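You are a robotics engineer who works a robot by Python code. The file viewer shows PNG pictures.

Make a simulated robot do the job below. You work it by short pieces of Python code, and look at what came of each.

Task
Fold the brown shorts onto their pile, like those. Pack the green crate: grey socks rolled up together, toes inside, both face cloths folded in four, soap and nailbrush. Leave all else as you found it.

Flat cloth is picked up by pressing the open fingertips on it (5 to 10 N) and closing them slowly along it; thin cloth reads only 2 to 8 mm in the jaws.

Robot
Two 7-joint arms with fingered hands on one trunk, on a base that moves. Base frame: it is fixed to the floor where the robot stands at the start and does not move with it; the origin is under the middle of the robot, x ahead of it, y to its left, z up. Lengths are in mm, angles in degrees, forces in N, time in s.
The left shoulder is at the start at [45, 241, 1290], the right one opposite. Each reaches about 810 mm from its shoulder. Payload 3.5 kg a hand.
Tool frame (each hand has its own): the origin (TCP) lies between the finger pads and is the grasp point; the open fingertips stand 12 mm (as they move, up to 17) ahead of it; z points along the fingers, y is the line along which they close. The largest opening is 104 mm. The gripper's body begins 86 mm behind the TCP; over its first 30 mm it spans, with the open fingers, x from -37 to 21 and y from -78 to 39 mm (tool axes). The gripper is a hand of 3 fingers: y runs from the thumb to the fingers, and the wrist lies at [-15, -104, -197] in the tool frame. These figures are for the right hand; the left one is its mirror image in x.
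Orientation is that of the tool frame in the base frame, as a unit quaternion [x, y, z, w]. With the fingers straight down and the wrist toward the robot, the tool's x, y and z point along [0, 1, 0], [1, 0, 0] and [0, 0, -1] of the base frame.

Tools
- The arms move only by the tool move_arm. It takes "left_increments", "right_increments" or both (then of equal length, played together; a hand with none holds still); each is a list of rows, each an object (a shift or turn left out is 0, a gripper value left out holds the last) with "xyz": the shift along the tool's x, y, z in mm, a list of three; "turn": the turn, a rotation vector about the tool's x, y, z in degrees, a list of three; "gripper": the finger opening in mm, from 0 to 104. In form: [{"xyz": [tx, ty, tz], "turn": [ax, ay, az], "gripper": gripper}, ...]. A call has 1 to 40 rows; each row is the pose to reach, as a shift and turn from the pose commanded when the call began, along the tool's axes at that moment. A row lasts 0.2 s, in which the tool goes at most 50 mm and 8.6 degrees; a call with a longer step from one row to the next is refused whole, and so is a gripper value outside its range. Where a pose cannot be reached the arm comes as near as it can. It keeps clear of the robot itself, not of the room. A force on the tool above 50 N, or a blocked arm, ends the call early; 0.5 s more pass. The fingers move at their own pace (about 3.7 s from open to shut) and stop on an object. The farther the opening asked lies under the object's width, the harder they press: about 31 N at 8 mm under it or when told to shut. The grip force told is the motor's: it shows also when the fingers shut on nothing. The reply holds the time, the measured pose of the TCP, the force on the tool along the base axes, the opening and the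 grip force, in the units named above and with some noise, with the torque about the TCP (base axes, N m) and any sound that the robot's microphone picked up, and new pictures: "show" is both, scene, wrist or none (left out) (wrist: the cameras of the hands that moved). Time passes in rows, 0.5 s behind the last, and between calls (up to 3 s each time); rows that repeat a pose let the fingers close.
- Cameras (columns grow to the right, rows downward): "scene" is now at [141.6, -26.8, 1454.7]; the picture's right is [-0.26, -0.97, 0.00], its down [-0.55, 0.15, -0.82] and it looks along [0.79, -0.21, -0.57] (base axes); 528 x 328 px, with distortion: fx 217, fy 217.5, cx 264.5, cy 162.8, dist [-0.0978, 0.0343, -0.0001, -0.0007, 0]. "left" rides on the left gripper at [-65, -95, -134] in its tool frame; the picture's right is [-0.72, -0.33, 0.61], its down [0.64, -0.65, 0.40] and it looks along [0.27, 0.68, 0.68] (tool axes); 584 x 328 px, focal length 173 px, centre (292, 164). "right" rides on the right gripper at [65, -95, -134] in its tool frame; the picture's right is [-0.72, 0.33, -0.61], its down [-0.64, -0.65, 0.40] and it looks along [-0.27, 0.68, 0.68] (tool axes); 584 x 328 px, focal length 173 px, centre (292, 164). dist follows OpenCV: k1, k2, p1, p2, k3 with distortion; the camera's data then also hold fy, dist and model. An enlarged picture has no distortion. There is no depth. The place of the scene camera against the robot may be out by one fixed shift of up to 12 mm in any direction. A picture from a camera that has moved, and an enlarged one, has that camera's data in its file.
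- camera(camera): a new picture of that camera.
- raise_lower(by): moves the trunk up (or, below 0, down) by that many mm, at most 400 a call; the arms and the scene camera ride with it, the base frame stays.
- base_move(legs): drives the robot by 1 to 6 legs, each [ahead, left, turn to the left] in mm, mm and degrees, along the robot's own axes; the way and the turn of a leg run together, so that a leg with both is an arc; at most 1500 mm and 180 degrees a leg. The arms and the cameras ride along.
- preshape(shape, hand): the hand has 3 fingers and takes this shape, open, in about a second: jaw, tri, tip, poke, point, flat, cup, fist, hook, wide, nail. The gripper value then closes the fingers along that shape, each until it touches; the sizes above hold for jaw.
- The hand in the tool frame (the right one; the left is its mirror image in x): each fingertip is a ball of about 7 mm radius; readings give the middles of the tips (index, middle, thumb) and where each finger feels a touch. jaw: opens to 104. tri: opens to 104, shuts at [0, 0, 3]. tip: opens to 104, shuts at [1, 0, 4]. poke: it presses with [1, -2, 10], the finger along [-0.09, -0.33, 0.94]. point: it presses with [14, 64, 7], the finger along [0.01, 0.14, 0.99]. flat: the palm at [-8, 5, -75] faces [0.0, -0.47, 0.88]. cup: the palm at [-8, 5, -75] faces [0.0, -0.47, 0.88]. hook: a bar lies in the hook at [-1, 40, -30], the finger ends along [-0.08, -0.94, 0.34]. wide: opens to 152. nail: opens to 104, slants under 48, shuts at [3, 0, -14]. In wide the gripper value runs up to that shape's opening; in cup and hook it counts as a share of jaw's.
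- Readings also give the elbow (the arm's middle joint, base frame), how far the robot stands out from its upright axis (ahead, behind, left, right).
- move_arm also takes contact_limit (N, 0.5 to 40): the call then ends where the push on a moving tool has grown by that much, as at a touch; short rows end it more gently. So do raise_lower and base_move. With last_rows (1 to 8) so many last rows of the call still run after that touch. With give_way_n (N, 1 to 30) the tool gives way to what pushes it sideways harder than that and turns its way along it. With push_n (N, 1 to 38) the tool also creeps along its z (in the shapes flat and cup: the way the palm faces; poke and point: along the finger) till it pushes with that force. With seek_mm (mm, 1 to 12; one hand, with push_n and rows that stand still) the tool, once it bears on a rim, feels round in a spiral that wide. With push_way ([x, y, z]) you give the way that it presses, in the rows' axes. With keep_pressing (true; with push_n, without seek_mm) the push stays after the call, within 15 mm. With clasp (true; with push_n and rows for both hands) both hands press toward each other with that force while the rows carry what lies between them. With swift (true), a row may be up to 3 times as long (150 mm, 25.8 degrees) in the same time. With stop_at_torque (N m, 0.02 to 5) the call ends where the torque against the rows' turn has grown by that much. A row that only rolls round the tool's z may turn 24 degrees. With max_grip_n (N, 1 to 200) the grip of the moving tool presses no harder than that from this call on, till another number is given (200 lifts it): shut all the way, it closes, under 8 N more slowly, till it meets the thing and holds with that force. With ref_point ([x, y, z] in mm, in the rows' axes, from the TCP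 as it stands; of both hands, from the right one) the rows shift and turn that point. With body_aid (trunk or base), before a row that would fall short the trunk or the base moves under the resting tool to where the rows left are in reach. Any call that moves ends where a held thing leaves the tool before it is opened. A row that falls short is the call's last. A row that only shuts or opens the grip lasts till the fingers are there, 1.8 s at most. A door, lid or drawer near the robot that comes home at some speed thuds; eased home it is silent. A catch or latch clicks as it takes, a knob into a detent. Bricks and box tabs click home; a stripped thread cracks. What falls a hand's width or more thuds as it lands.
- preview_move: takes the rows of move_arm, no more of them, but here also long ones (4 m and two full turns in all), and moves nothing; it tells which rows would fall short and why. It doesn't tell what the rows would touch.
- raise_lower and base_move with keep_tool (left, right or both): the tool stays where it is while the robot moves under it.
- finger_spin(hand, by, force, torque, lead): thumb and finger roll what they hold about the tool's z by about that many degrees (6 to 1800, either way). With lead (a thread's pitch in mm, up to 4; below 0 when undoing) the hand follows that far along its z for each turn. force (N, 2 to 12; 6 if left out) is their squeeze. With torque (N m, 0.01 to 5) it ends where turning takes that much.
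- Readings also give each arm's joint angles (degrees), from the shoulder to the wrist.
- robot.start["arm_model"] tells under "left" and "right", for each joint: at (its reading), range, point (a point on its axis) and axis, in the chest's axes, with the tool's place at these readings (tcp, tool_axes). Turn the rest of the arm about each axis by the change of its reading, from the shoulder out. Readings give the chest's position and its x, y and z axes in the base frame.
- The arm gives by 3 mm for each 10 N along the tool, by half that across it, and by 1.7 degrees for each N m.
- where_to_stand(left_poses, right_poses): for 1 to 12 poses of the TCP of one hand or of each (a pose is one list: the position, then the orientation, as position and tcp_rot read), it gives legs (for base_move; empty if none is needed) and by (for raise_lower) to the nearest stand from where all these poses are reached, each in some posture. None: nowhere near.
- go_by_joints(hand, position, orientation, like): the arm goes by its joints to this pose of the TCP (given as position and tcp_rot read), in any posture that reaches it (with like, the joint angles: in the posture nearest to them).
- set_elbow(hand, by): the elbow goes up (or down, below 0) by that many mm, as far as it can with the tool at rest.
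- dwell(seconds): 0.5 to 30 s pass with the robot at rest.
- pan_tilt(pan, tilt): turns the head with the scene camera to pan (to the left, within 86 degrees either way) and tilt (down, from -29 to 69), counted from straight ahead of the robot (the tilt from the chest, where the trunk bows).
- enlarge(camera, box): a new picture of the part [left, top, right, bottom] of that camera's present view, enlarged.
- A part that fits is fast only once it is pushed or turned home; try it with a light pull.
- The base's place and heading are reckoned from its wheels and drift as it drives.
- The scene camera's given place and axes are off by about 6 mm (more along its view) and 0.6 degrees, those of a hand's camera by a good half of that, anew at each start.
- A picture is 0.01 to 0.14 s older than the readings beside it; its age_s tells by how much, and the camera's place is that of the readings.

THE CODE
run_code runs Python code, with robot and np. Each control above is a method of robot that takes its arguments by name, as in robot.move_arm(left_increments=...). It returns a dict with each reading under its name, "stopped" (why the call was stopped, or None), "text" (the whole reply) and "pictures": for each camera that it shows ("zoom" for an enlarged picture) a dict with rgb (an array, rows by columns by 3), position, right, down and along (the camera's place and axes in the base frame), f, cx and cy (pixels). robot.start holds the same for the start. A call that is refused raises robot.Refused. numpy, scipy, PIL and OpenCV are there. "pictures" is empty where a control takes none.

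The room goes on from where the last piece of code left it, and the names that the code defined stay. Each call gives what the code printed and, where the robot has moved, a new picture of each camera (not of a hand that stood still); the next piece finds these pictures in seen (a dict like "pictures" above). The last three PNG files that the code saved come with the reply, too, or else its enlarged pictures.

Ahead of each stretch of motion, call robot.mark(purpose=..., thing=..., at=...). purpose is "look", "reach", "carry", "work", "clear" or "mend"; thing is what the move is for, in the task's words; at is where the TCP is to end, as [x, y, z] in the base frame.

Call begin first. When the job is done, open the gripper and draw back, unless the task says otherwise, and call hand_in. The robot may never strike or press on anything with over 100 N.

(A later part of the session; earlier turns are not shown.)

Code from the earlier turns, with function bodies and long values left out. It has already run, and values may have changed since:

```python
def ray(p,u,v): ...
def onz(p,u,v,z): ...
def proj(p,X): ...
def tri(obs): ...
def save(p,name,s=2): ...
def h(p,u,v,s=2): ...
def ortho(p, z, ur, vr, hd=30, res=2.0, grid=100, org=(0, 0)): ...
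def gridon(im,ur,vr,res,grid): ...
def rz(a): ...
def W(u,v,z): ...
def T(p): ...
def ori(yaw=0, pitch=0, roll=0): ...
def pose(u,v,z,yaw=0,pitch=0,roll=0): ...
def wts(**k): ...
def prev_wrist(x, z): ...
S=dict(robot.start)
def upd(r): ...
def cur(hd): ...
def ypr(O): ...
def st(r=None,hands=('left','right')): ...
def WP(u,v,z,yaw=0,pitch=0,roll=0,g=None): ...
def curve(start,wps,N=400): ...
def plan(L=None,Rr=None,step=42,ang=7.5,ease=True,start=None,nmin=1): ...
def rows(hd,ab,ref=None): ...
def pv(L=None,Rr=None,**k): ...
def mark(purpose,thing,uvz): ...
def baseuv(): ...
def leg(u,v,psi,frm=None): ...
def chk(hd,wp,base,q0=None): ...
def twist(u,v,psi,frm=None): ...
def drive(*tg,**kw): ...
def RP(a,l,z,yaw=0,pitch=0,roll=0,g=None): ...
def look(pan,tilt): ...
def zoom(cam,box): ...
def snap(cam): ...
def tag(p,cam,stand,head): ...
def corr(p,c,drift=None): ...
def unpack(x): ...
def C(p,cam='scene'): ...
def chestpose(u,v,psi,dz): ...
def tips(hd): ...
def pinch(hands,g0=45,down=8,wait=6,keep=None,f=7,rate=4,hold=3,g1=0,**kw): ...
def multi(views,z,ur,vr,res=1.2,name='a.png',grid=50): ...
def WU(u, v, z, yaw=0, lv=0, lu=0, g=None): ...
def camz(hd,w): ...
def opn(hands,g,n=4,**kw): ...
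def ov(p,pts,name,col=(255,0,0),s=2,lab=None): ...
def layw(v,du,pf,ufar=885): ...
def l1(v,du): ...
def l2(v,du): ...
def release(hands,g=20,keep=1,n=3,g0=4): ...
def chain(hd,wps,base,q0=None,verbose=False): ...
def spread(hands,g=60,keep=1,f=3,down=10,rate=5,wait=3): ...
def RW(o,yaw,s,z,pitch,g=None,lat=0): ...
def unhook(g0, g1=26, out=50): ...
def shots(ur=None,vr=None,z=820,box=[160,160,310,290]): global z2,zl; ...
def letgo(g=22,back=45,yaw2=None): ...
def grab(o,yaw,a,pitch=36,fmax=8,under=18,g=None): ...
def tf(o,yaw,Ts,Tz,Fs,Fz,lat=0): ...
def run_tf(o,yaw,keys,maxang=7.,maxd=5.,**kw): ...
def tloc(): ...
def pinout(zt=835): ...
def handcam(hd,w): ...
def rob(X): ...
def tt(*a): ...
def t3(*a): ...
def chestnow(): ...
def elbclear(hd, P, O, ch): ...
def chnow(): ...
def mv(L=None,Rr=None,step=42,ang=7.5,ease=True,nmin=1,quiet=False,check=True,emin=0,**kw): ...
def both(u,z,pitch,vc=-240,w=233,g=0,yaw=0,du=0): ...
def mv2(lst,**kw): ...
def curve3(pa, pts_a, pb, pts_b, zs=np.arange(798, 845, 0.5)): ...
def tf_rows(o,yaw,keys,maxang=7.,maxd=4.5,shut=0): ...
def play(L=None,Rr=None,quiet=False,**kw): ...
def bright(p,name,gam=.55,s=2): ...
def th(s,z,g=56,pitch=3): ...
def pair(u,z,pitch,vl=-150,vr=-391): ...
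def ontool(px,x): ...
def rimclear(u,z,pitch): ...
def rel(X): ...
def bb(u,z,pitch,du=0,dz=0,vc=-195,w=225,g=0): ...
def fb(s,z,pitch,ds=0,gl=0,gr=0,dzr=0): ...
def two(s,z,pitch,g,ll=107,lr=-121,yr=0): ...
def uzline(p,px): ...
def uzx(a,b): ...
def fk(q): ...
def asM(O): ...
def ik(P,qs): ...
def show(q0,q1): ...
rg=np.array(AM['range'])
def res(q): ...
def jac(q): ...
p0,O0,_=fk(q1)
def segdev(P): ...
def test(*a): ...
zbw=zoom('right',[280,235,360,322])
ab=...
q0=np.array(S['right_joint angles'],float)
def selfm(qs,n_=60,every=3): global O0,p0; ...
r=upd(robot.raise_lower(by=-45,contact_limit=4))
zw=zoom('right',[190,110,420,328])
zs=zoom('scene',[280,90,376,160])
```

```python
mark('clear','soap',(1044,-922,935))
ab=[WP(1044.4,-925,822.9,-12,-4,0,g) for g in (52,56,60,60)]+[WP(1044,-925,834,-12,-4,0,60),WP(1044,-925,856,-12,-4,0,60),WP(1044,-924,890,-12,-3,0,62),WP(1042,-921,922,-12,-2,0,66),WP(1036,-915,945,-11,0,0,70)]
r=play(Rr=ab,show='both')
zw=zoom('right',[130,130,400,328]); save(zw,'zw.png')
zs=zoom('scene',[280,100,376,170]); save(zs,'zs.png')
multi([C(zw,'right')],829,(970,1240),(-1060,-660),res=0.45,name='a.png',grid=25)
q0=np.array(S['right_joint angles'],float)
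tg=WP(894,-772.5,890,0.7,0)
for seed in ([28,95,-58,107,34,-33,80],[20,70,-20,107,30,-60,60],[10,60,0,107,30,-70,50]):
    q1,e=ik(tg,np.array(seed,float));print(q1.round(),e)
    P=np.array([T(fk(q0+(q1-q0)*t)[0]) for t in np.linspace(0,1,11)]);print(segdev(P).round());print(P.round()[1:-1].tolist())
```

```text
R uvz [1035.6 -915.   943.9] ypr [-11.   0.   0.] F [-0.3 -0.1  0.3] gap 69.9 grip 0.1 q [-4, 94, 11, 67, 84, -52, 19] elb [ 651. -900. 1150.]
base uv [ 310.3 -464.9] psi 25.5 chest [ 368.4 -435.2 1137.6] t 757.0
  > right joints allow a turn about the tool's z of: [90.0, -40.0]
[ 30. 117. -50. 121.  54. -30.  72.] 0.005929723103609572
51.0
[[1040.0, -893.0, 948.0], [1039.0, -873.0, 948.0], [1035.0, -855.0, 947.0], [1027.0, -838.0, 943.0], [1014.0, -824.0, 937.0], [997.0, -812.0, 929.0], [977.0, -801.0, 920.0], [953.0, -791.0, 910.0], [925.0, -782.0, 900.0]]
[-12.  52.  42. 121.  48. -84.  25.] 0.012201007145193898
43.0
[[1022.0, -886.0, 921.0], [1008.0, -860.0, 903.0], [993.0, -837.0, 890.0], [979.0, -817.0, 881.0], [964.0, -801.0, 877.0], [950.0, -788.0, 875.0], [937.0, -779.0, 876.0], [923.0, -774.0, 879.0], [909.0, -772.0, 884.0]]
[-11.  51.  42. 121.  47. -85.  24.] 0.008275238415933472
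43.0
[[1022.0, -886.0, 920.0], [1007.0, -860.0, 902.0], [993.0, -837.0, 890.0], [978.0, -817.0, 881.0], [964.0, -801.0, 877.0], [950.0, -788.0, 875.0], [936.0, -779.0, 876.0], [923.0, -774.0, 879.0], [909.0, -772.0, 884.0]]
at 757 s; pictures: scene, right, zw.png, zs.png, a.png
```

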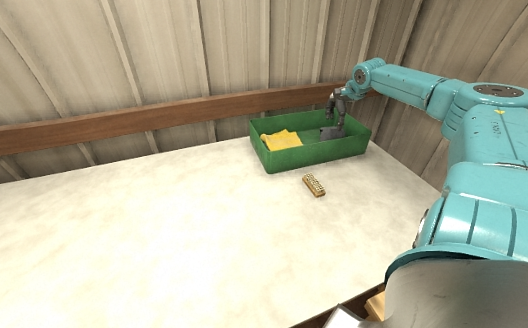

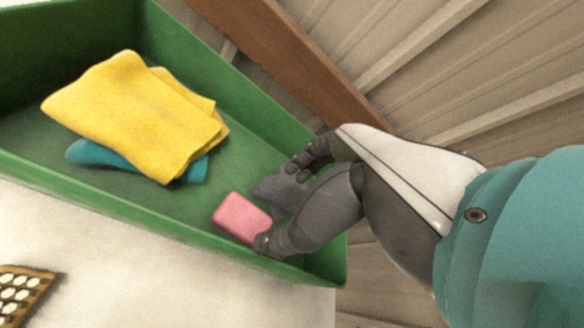

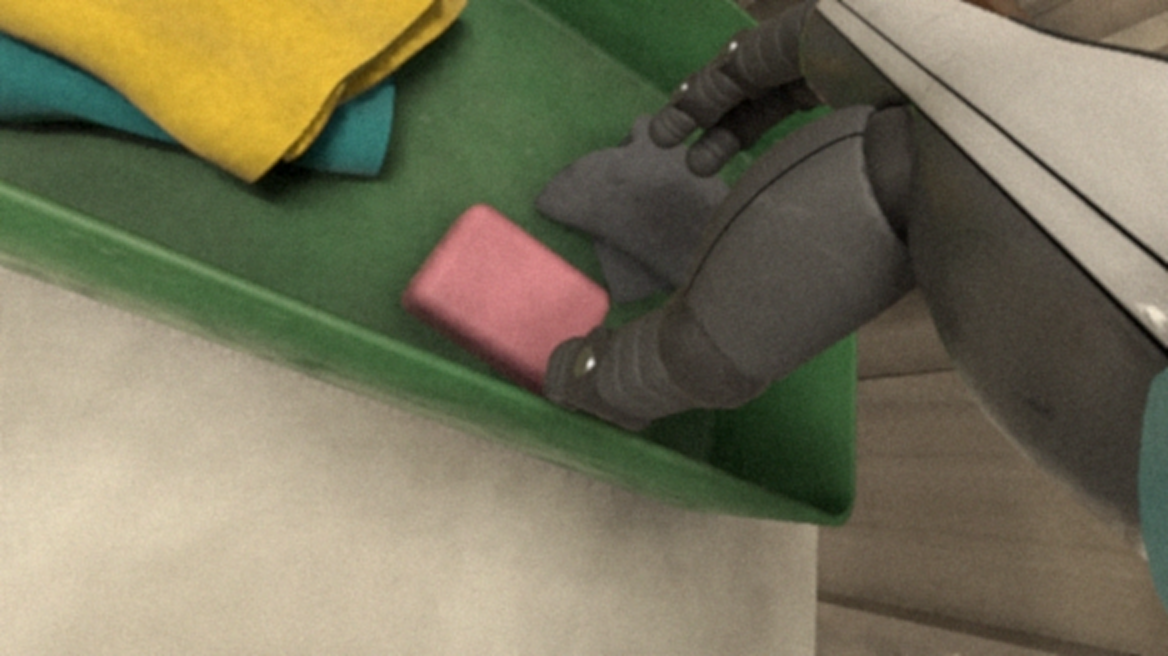

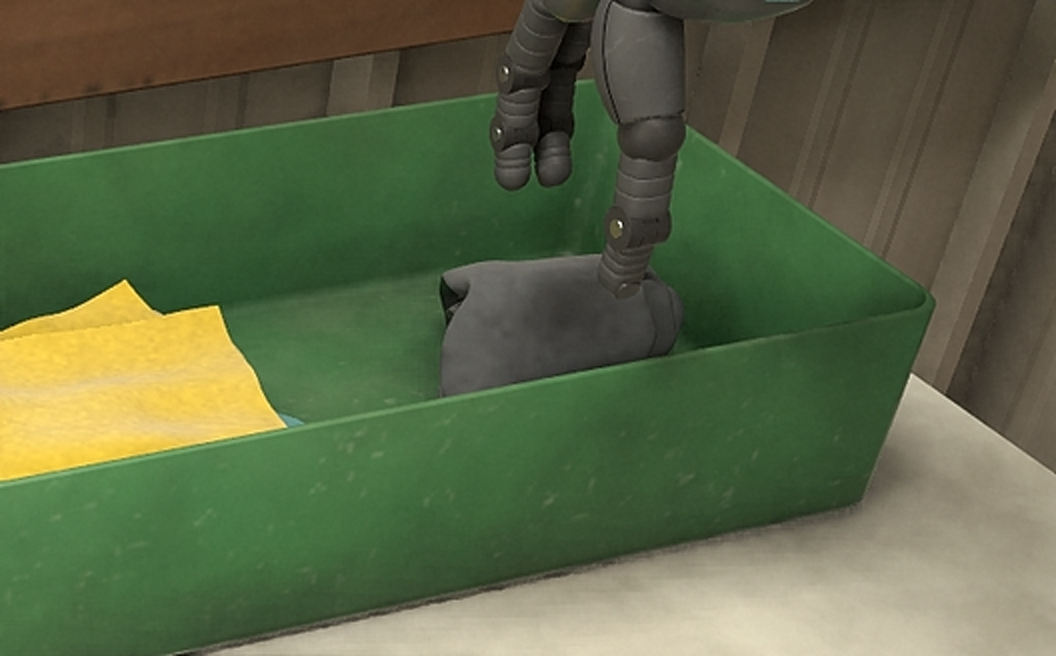

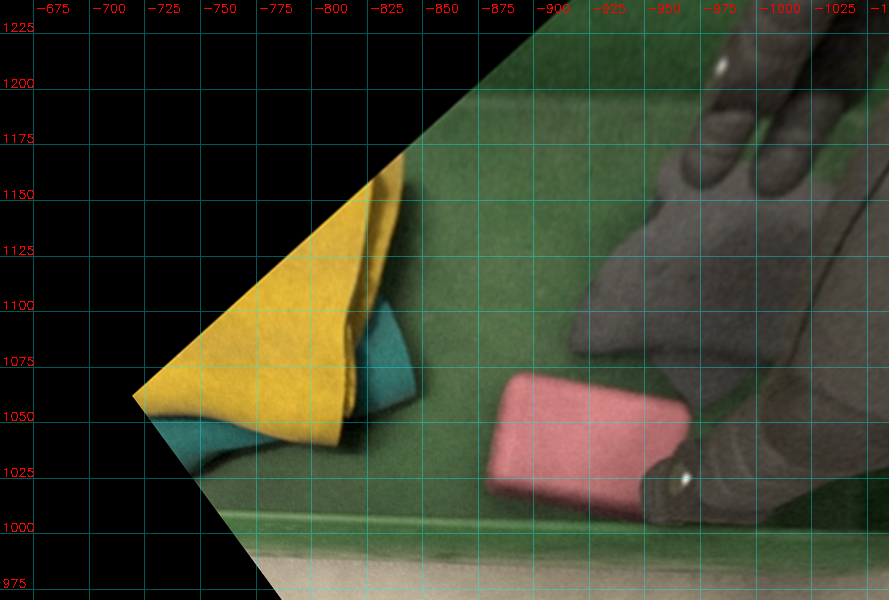

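```python
mark('reach','nailbrush',(894,-772.5,813))
path=[WP(960,-840,948,-5,0,0,86),WP(902,-782,925,0,0,0,100),WP(894,-772.5,890,0.7,0,0,104),WP(894,-772.5,858,0.7,0,0,104)]
r=mv(Rr=path,step=30,show='both')
print(tips('right'))
zw=zoom('right',[200,150,340,300]); save(zw,'zw.png')
multi([C(zw,'right'),C(zbw,'right')],812,(825,965),(-820,-720),res=0.22,name='a.png',grid=10)
zs=zoom('scene',[285,150,350,210]); save(zs,'zs.png')
```

```text
R uvz [ 893.8 -773.2  857.9] ypr [ 1. -0. -0.] F [-0.3  0.1  0.1] gap 95.7 grip 0.1 q [-15, 50, 39, 120, 45, -79, 25] elb [ 545. -888.  963.]
base uv [ 310.3 -464.9] psi 25.5 chest [ 368.3 -435.3 1137.8] t 759.4
  > right joints allow a turn about the tool's z of: [80.0, -200.0]
[[ 952.7 -764.9  855.5]
 [ 951.6 -782.8  853.3]
 [ 833.6 -774.   857.2]]
at 760 s; pictures: scene, right, zw.png, a.png, zs.png
```

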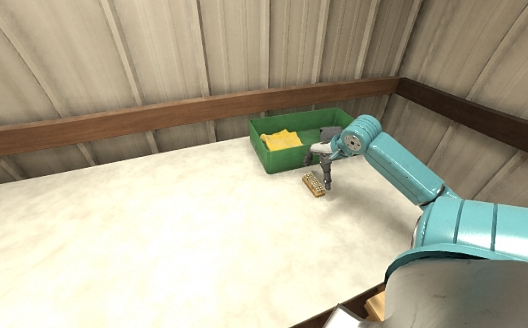

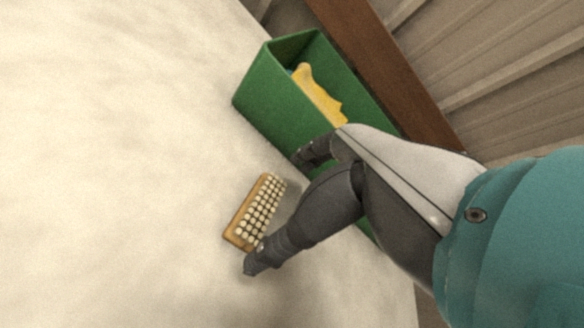

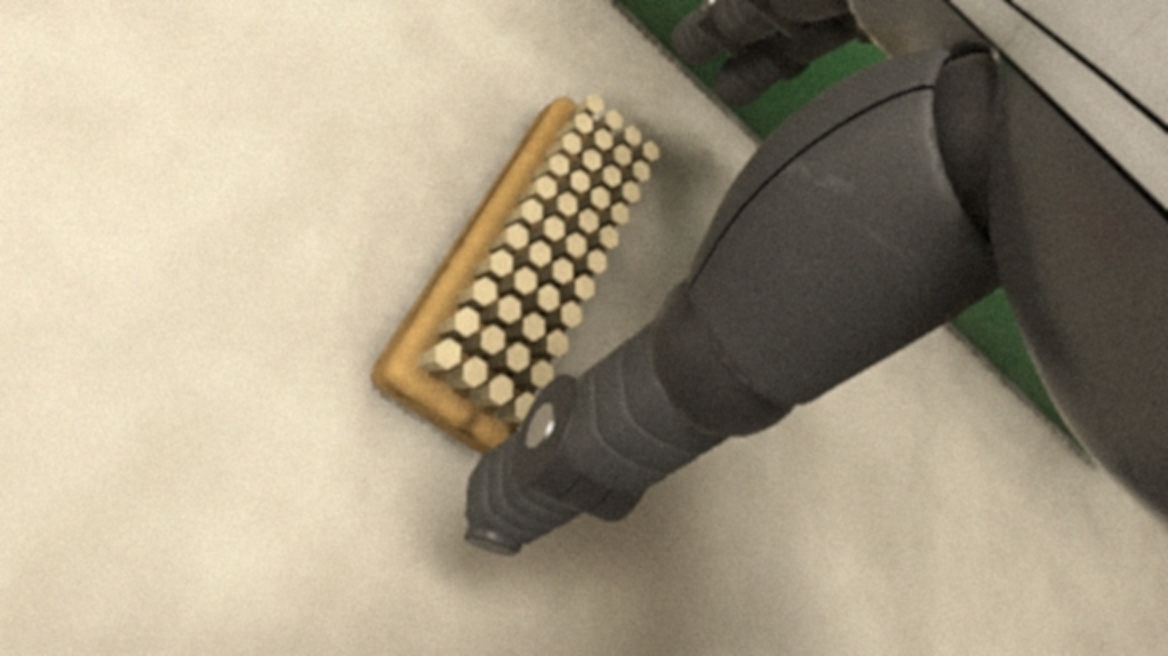

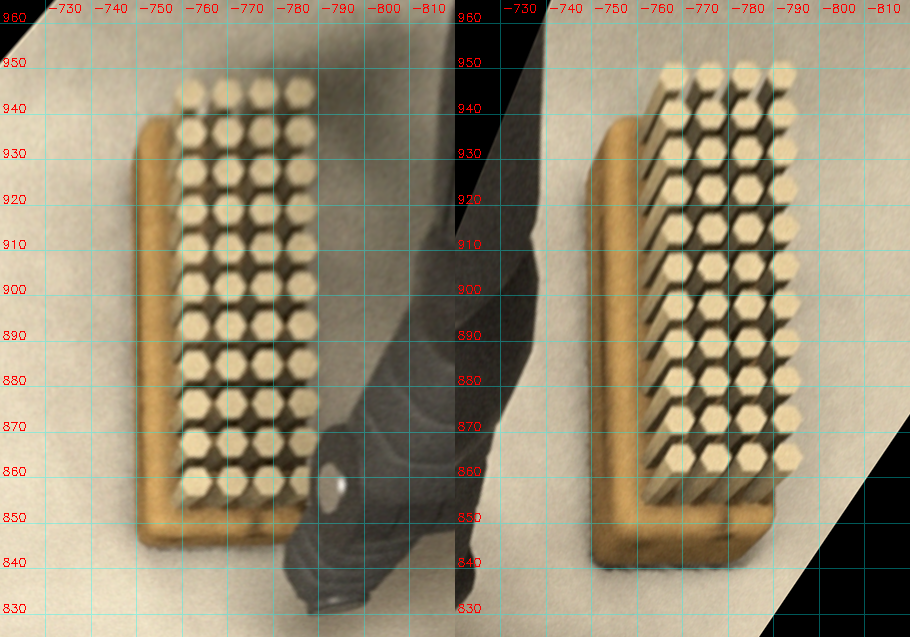

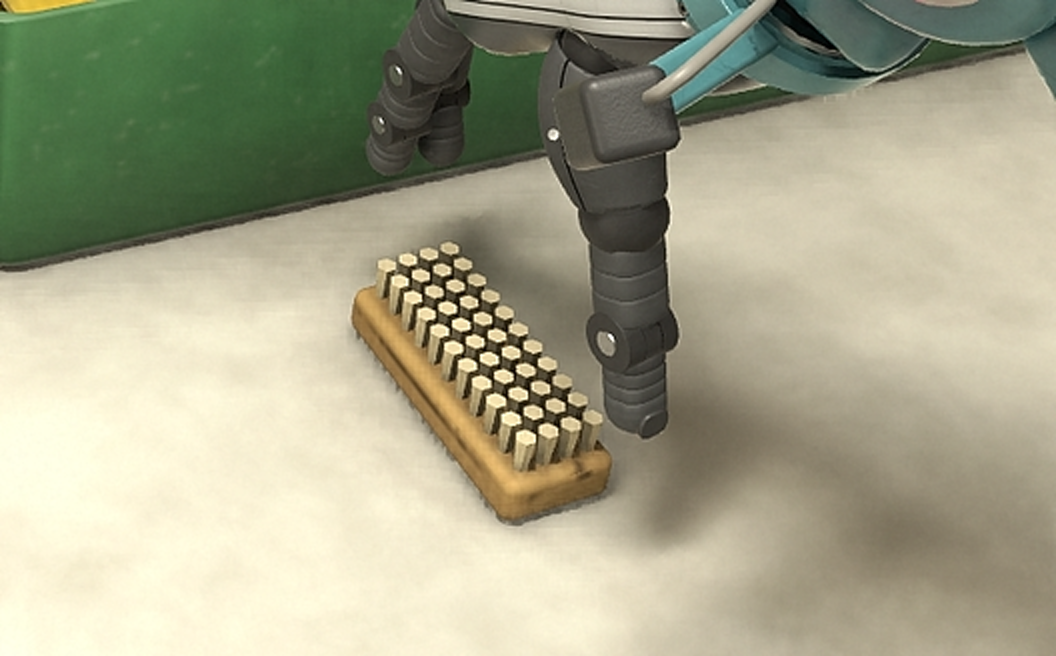

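```python
bx,by=894.3,-769
mark('reach','nailbrush',(bx,by,812.5))
ab=[WP(bx,-771,846,0.7,0.4,0,104),WP(bx,by,830,0.7,0.8,0,104),WP(bx,by,819,0.7,0.8,0,104),WP(bx,by,814,0.7,0.8,0,104),WP(bx,by,812.3,0.7,0.8,0,104)]
ab+=[WP(bx,by,812.3,0.7,0.8,0,g) for g in (99,94,89,84,80,80,80)]
r=play(Rr=ab,max_grip_n=9,show='wrist')
print(tips('right')); print([l for l in r['text'].split('\n') if 'mean' in l])
zw=zoom('right',[200,120,350,300]); save(zw,'zw.png')
zs=zoom('scene',[285,155,350,210]); save(zs,'zs.png')
```

```text
Traceback (most recent call last):
  File "code314", line 5, in <module>
    r=play(Rr=ab,max_grip_n=9,show='wrist')
  File "code133", line 19, in play
    if e<0: raise RuntimeError(f'NOT RUN: elbow {e}')
            ^^^^^^^^^^^^^^^^^^^^^^^^^^^^^^^^^^^^^^^^^
RuntimeError: NOT RUN: elbow -0.21873736678037403
at 761 s; pictures: scene
```

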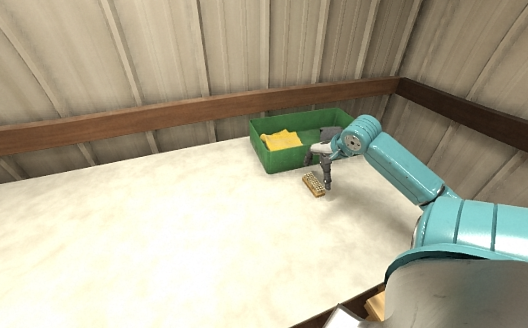

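```python
q0=np.array(S['right_joint angles'],float)
q,e=ik(WP(bx,by,812.3,0.7,0.8),q0);print(q.round(),e,T(fk(q)[2][3]).round())
selfm(q,n_=24,every=2)
```

```text
[-15.  46.  34. 117.  39. -72.  24.] 0.0011054974161197606 [ 530. -878.  946.]
1 0 [-18.  49.  34. 117.  40. -70.  27.] [ 531. -887.  958.] 
1 2 [-23.  54.  34. 117.  42. -65.  32.] [ 534. -902.  982.] 
1 4 [-29.  58.  34. 117.  43. -61.  37.] [ 539. -914. 1007.] 
1 6 [-35.  63.  36. 117.  43. -57.  42.] [ 545. -923. 1031.] 
1 8 [-41.  66.  39. 117.  43. -54.  47.] [ 551. -929. 1053.] 
1 10 [-49.  70.  43. 117.  43. -51.  51.] [ 558. -932. 1072.] 
1 12 [-56.  72.  47. 117.  43. -48.  54.] [ 564. -934. 1087.] 
1 14 [-63.  74.  52. 117.  43. -46.  57.] [ 569. -934. 1100.] 
1 15 [-67.  75.  55. 117.  42. -45.  59.] [ 571. -934. 1106.] OUT
-1 0 [-13.  44.  34. 117.  38. -74.  22.] [ 530. -868.  934.] 
-1 2 [ -8.  38.  35. 117.  36. -78.  16.] [ 531. -846.  913.] 
-1 4 [ -3.  33.  37. 117.  34. -81.  11.] [ 535. -823.  894.] 
-1 6 [  1.  29.  39. 117.  31. -85.   5.] [ 540. -797.  878.] 
-1 8 [  5.  24.  41. 117.  27. -88.  -1.] [ 547. -771.  865.] 
-1 10 [ 10.  19.  44. 117.  24. -91.  -7.] [ 556. -744.  856.] 
-1 12 [ 14.  15.  47. 117.  20. -93. -13.] [ 566. -717.  850.] 
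-1 14 [ 19.  11.  50. 117.  16. -95. -19.] [ 578. -691.  848.] 
-1 16 [ 23.   8.  53. 117.  12. -97. -25.] [ 591. -666.  849.] 
-1 18 [ 28.   4.  57. 117.   8. -98. -31.] [ 604. -641.  853.] 
-1 20 [ 33.   1.  60. 117.   4. -99. -37.] [ 618. -618.  860.] 
-1 22 [ 38.  -1.  64. 117.   0. -99. -43.] [ 632. -597.  871.]
at 761 s; pictures: none, as the robot has not moved
```

```python
mark('reach','nailbrush',(bx,by,812.5))
print(robot.preview_move(right_increments=rows('right',ab))['text'][:200])
r=upd(robot.move_arm(right_increments=rows('right',ab),max_grip_n=9,show='wrist'));st(r,['right'])
print(tips('right')); print([l for l in r['text'].split('\n') if 'mean' in l])
zw=zoom('right',[200,120,350,300]); save(zw,'zw.png')
zs=zoom('scene',[285,155,350,210]); save(zs,'zs.png')
```

```text
every row is in reach
right fingertips at the last pose, as now bent (base frame): [[1207.0, -183.0, 812.0], [1215.0, -199.0, 810.0], [1108.0, -249.0, 811.0]]
R uvz [ 894.7 -768.9  812.6] ypr [0. 1. 0.] F [-0.8  0.1  0.1] gap 87.4 grip 8.9 q [-15, 46, 34, 117, 39, -72, 25] elb [ 531. -877.  945.]
base uv [ 310.3 -464.9] psi 25.5 chest [ 368.4 -435.2 1137.7] t 763.7
  > right_touch: [[5.9, 46.2, 0.7], [-10.7, 46.4, 3.9], [-0.7, -45.5, -1.2]]
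  > right joints allow a turn about the tool's z of: [60.0, -200.0]
[[ 944.1 -762.3  809.8]
 [ 946.7 -779.7  809.2]
 [ 843.1 -769.6  809.3]]
['left_mean force: [-0.25, -0.37, -0.38]', 'right_mean force: [-0.57, -0.18, 0.16]']
at 764 s; pictures: scene, right, zw.png, zs.png
```

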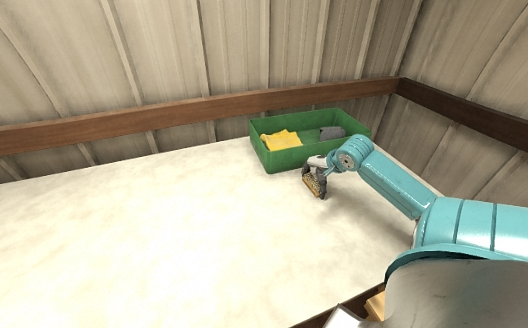

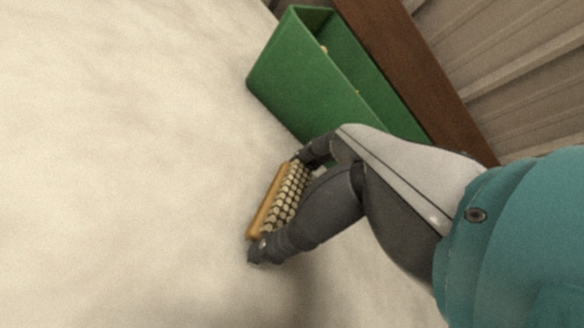

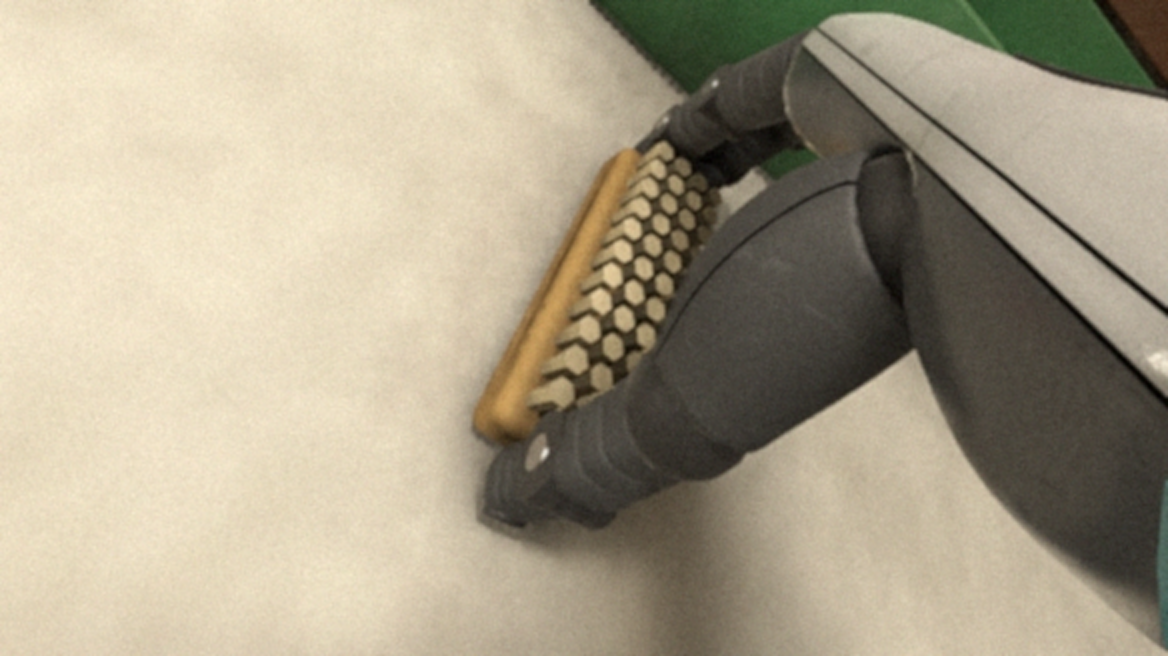

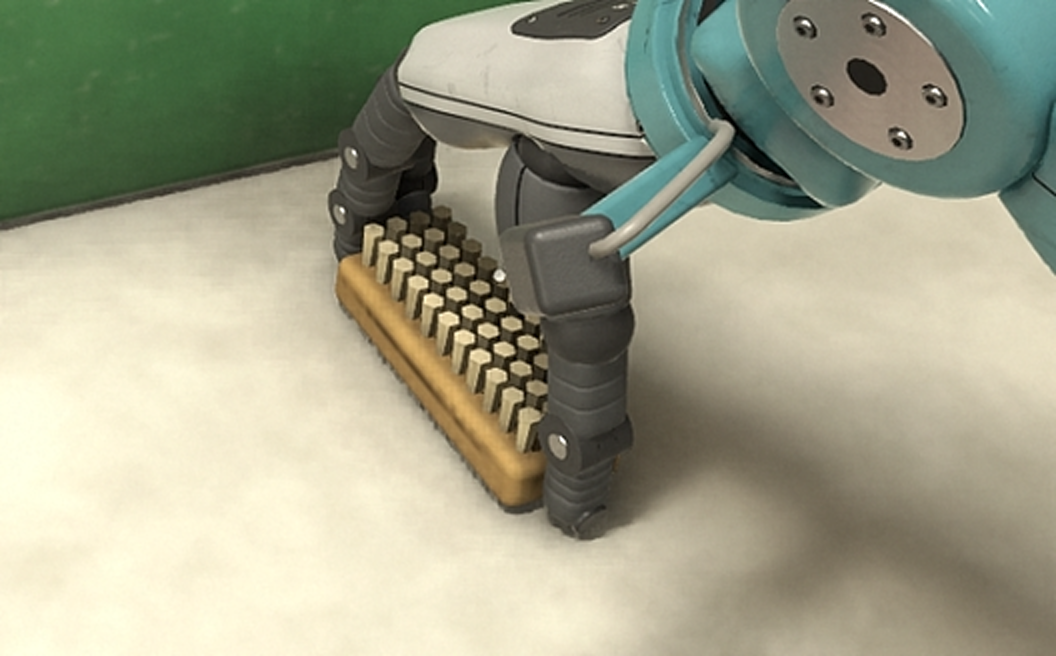

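```python
px,py=1118,-878
carry=[WP(bx,by,850,0.7,0.8),WP(900,-773,905,0,1),WP(935,-792,938,-2,2),WP(1080,-862,942,-10,4),WP(1112,-876,915,-13,4),WP(px,py,862,-13,3)]
A=plan(None,carry,30,7.5,True)['right']
down=[WP(px,py,z_,-13,3) for z_ in (850,838,828,822,819,817,815)]
t=robot.preview_move(right_increments=rows('right',A+down))['text'];print(len(A),t[:400])
if 'fall short' not in t:
    mark('carry','nailbrush',(px,py,817))
    r=upd(robot.move_arm(right_increments=rows('right',A),show='both'));st(r,['right'])
    print(tips('right'))
    zw=zoom('right',[130,90,420,328]); save(zw,'zw.png')
    zs=zoom('scene',[270,100,366,170]); save(zs,'zs.png')
    multi([C(zw,'right')],806,(970,1240),(-1060,-660),res=0.45,name='a.png',grid=25)
```

```text
15 every row is in reach
right fingertips at the last pose, as now bent (base frame): [[1453.0, -180.0, 814.0], [1460.0, -196.0, 814.0], [1358.0, -216.0, 809.0]]
R uvz [1118.1 -877.4  861.9] ypr [-13.   3.   0.] F [-1.   0.2  0.1] gap 87.9 grip 8.9 q [60, 58, -15, 40, 44, -56, 6] elb [ 729. -807. 1044.]
base uv [ 310.3 -464.9] psi 25.5 chest [ 368.4 -435.2 1137.6] t 767.2
  > right_touch: [[5.6, 45.4, 1.2], [-11.1, 46.1, 3.4], [0.8, -46.0, -1.8]]
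  > right joints allow a turn about the tool's z of: [50.0, -10.0]
[[1170.  -882.9  859.7]
 [1166.3 -899.7  860.6]
 [1068.8 -865.9  855.7]]
at 767 s; pictures: scene, right, zw.png, zs.png, a.png
```

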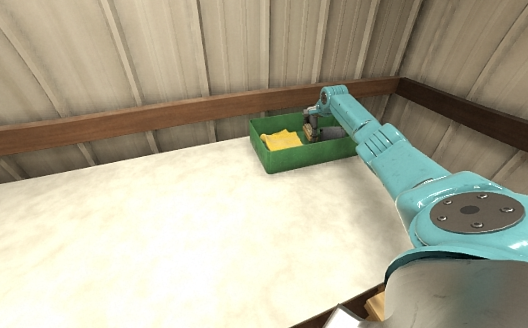

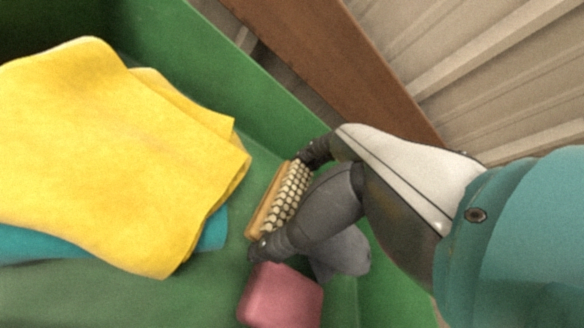

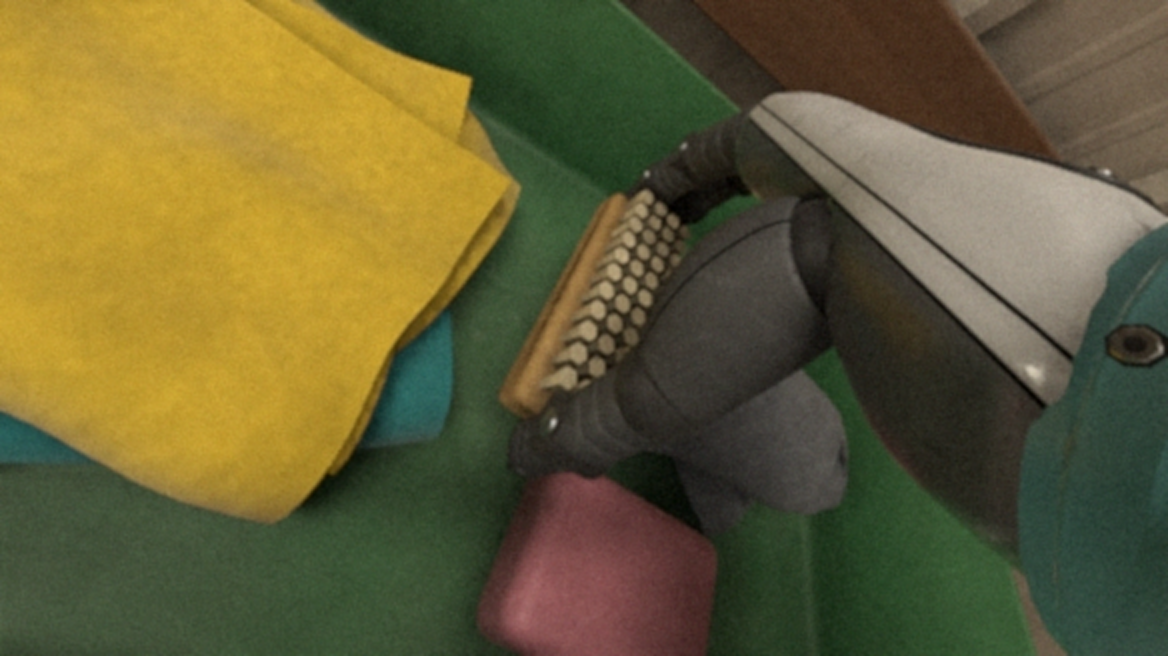

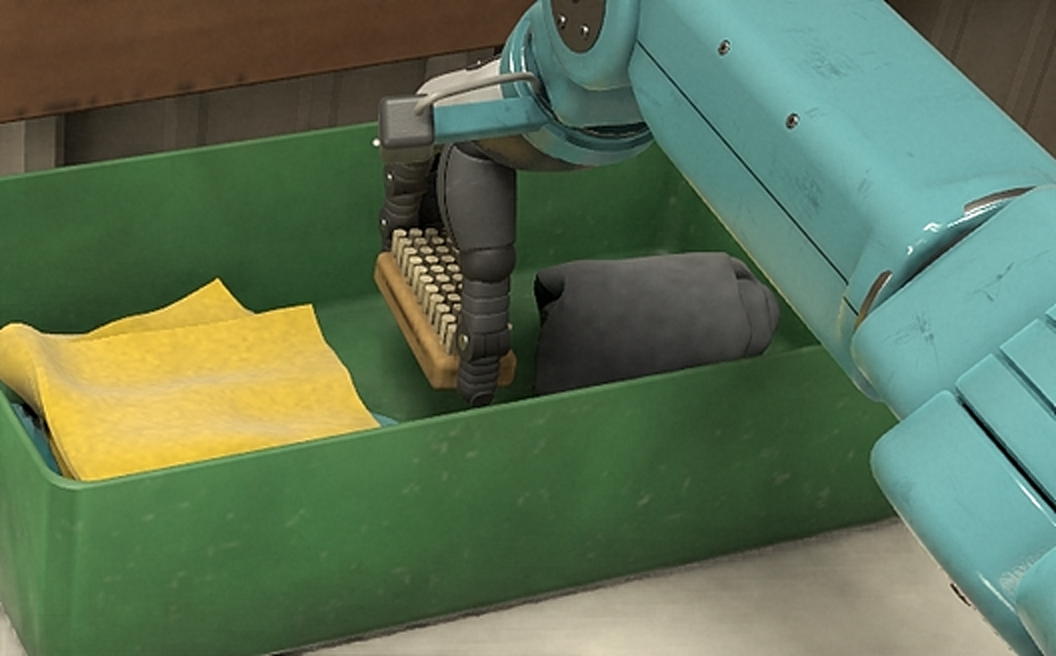

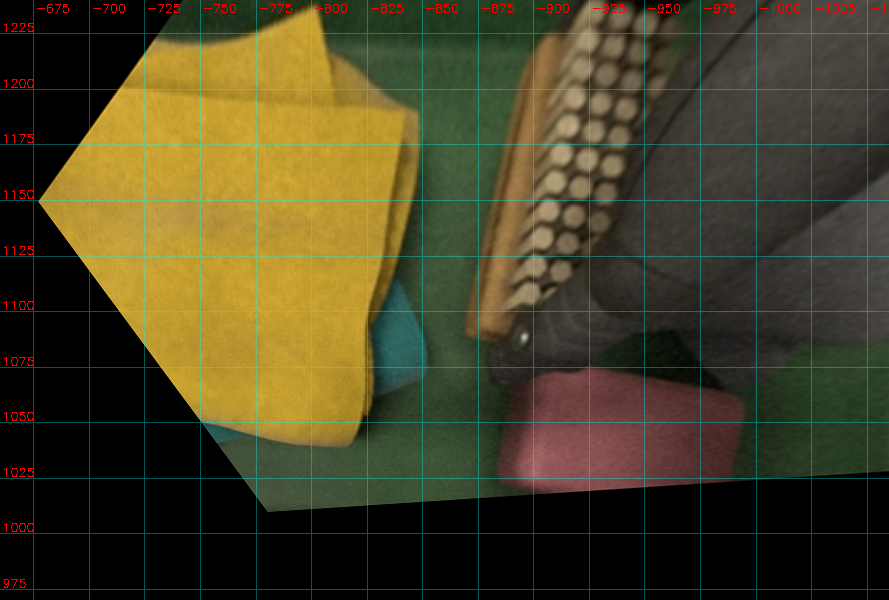

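```python
px,py=1124,-880.5
down=[WP(1121,-879,850,-12.5,3),WP(px,py,838,-12,3)]+[WP(px,py,z_,-12,2.5) for z_ in (828,822,819.5,818,816.5,815,814)]
t=robot.preview_move(right_increments=rows('right',down))['text'];print(t[:300])
if 'fall short' not in t:
    mark('carry','nailbrush',(px,py,817))
    r=upd(robot.move_arm(right_increments=rows('right',down),contact_limit=3.5,show='both'));st(r,['right'])
    print(tips('right'))
    zw=zoom('right',[170,90,400,328]); save(zw,'zw.png')
    zs=zoom('scene',[270,100,366,170]); save(zs,'zs.png')
```

```text
every row is in reach
right fingertips at the last pose, as now bent (base frame): [[1461.0, -179.0, 812.0], [1467.0, -195.0, 812.0], [1365.0, -215.0, 809.0]]
STOPPED: stopped in row 9 (right hand): the force on the tool changed by as much as was asked; the commanded pose now lies on the row's line, as far along as the tool got
R uvz [1123.7 -879.5  816.7] ypr [-12.   2.  -0.] F [-0.4  0.   0.7] gap 87.9 grip 9.2 q [69, 51, -16, 19, 44, -46, -7] elb [ 753. -772. 1055.]
base uv [ 310.3 -464.9] psi 25.5 chest [ 368.3 -435.  1137.6] t 770.5
  > right_touch: [[5.9, 46.3, 0.8], [-11.3, 46.1, 4.1], [1.4, -45.4, -1.7]]
  > right joints allow a turn about the tool's z of: [30.0, 0.0]
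  > stopped in row 9 (right hand): the force on the tool changed by as much as was asked; the commanded pose now lies on the row's line, as far along as the tool got
[[1175.6 -884.5  813.7]
 [1172.1 -901.4  814.6]
 [1074.2 -868.4  811.3]]
at 771 s; pictures: scene, right, zw.png, zs.png
```

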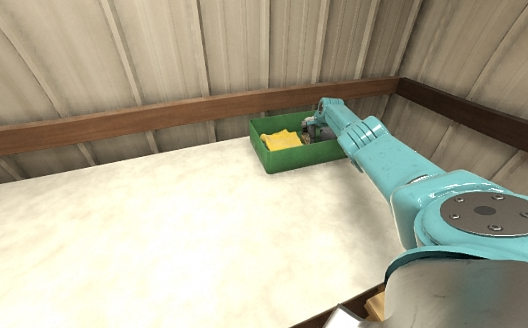

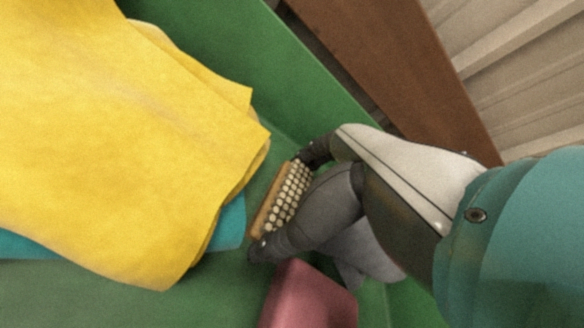

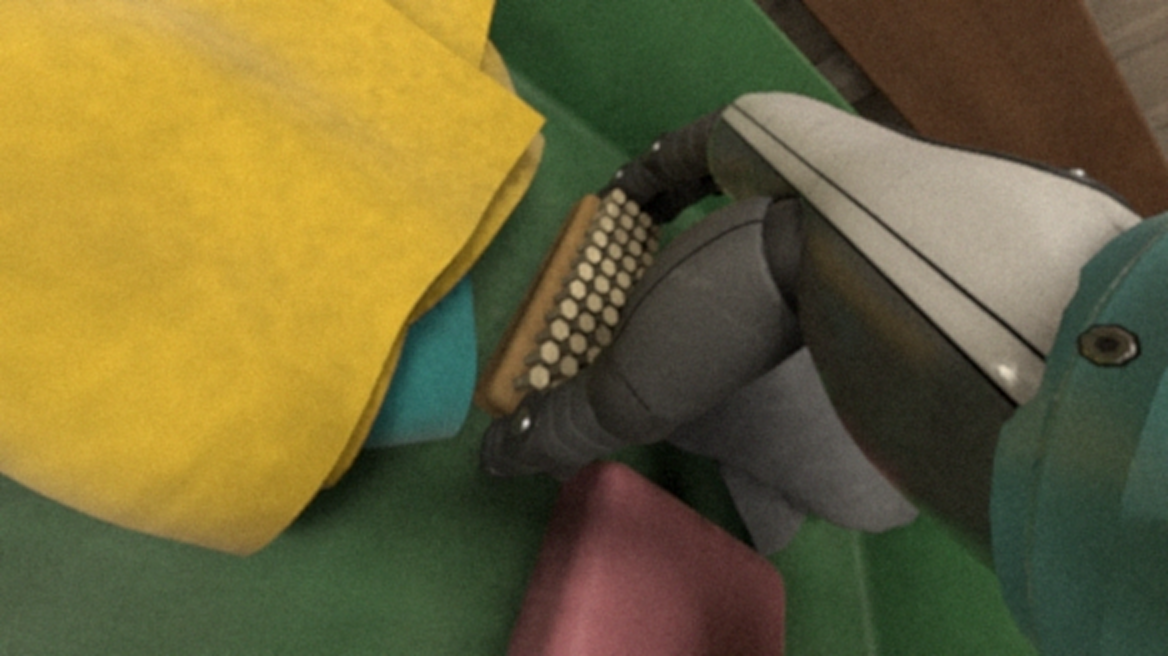

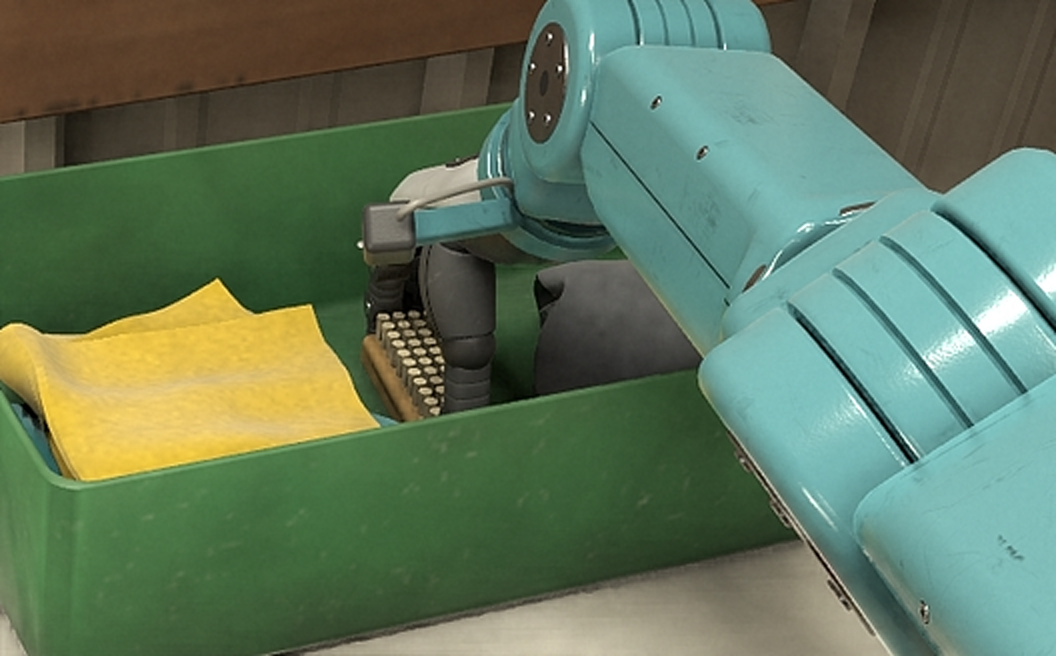

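```python
mark('clear','nailbrush',(1050,-880,990))
ab=[WP(1123.7,-879.7,817.3,-12,2.5,0,g) for g in (90,94,98,100,100)]+[WP(1123.7,-879.7,828,-12,2.5,0,100),WP(1123,-879.5,852,-12,3,0,100),WP(1120,-879,885,-12,4,0,100),WP(1112,-879,920,-11,5,0,100),WP(1095,-879,952,-10,5,0,100),WP(1070,-880,976,-8,5,0,100),WP(1050,-880,990,-6,5,0,100)]
r=play(Rr=ab,show='both')
zw=zoom('right',[20,60,380,300]); save(zw,'zw.png')
zs=zoom('scene',[246,100,376,180]); save(zs,'zs.png')
multi([C(zw,'right')],840,(970,1240),(-1080,-640),res=0.45,name='a.png',grid=25)
```

```text
R uvz [1050.4 -881.2  989.9] ypr [-6.  5. -0.] F [-1.5  0.6  0. ] gap 98.5 grip 0.0 q [32, 79, 2, 73, 63, -68, 14] elb [ 662. -890. 1092.]
base uv [ 310.3 -464.9] psi 25.5 chest [ 368.4 -435.2 1137.5] t 774.5
  > right joints allow a turn about the tool's z of: [100.0, -50.0]
at 774 s; pictures: scene, right, zw.png, zs.png, a.png
```

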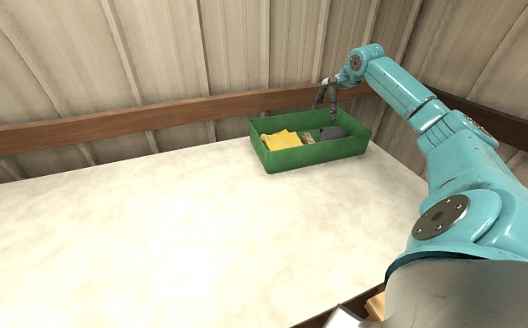

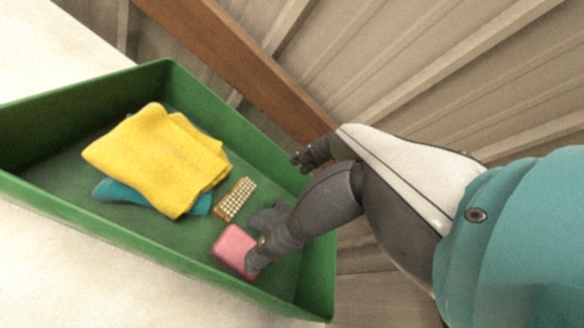

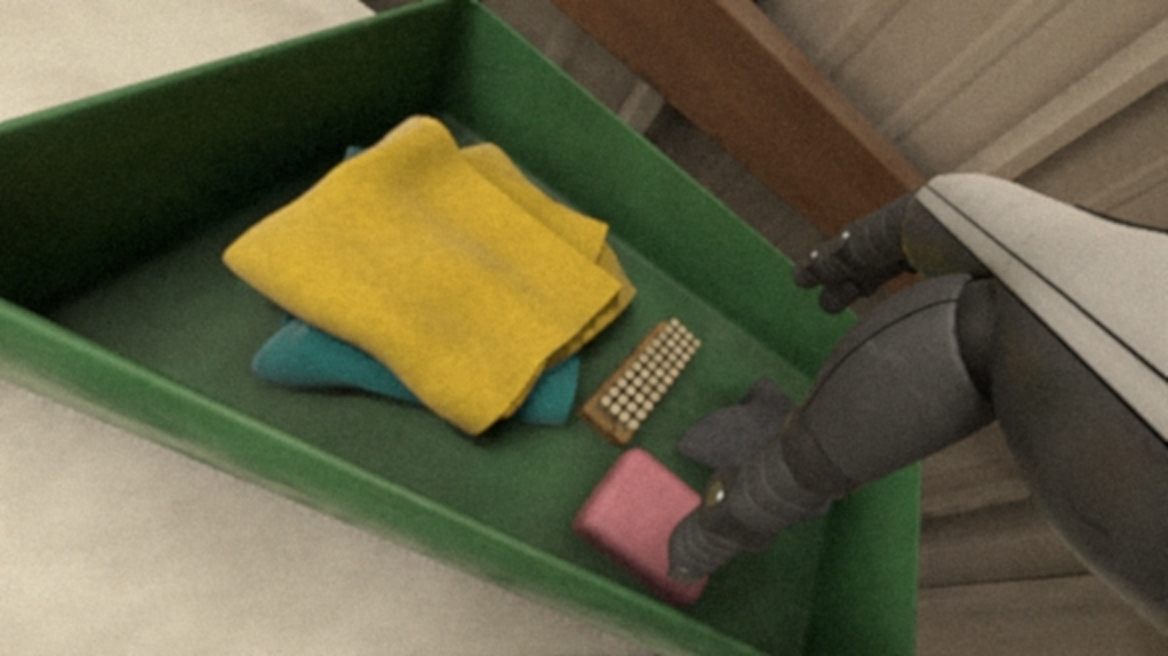

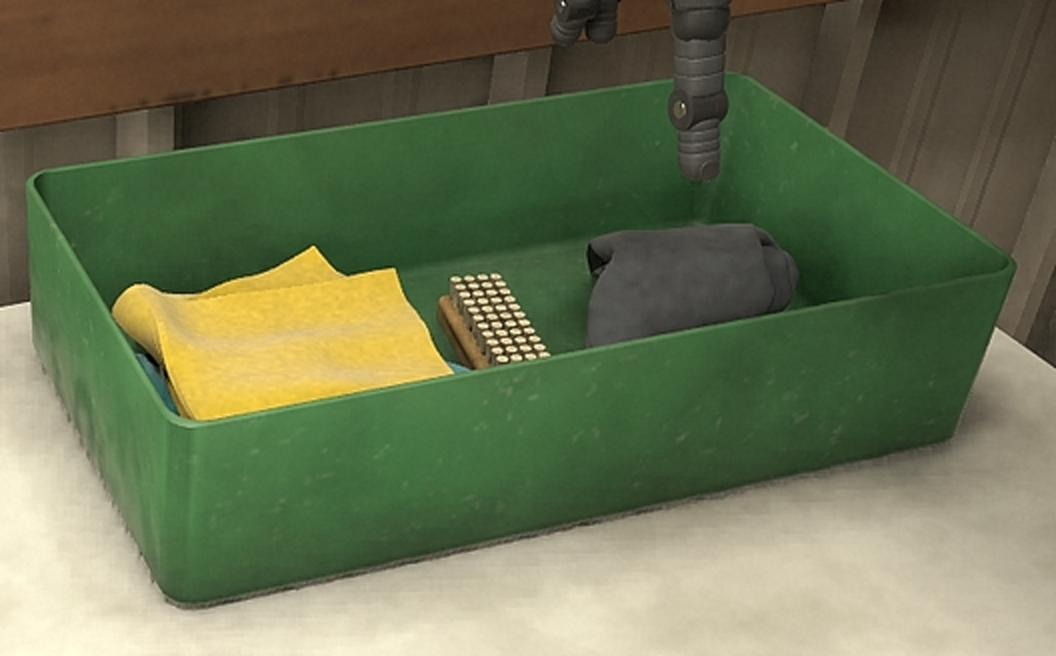

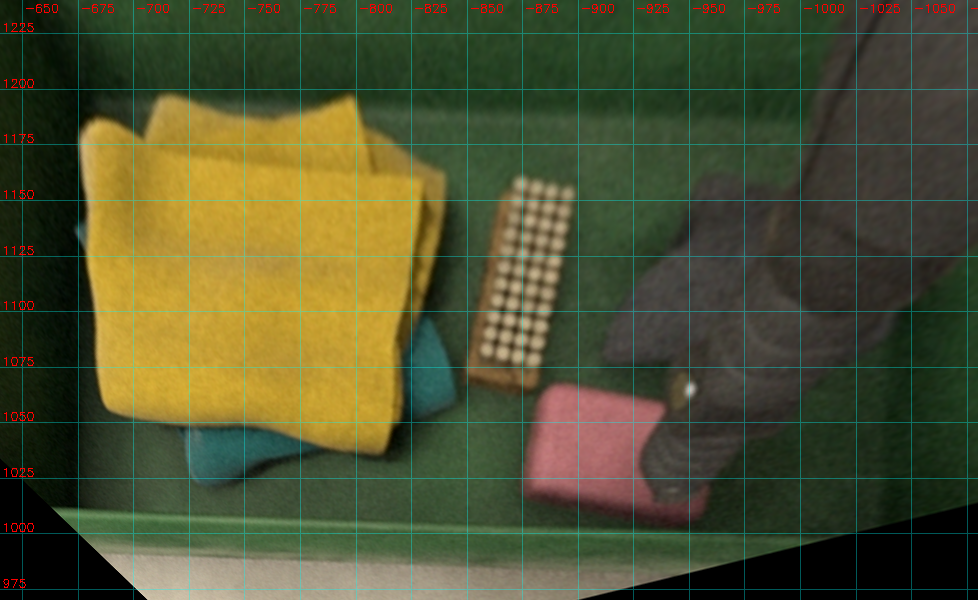

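```python
mark('clear','green crate',(830,-770,1020))
r=mv(Rr=[WP(940,-830,1010,0,8,0,100),WP(830,-770,1020,8,10,0,100)],show='scene')
zs=zoom('scene',[240,96,380,184]); save(zs,'zs.png')
mark('look','brown shorts on their pile',(830,-770,1020))
p=look(32,26)
ps=robot.camera(camera='scene')['pictures']['scene']; save(ps,'s.png')
print(proj(ps,[W(600,100,850),W(890,100,850),W(890,415,850),W(600,415,850)]))
pl=zoom('left',[150,190,330,328]); save(pl,'l.png')
```

```text
R uvz [ 829.2 -770.8 1019.6] ypr [ 8. 10.  0.] F [-1.8  0.3 -0.2] gap 98.5 grip 0.0 q [-12, 51, 70, 136, 66, -100, 20] elb [ 549. -895.  975.]
base uv [ 310.3 -464.9] psi 25.5 chest [ 368.4 -435.1 1137.6] t 776.4
  > right joints allow a turn about the tool's z of: [60.0, -130.0]
[[226.6 242.3]
 [304.7 208. ]
 [257.8 171.4]
 [194.2 190.1]]
at 778 s; pictures: scene, right, zs.png, s.png, l.png
```

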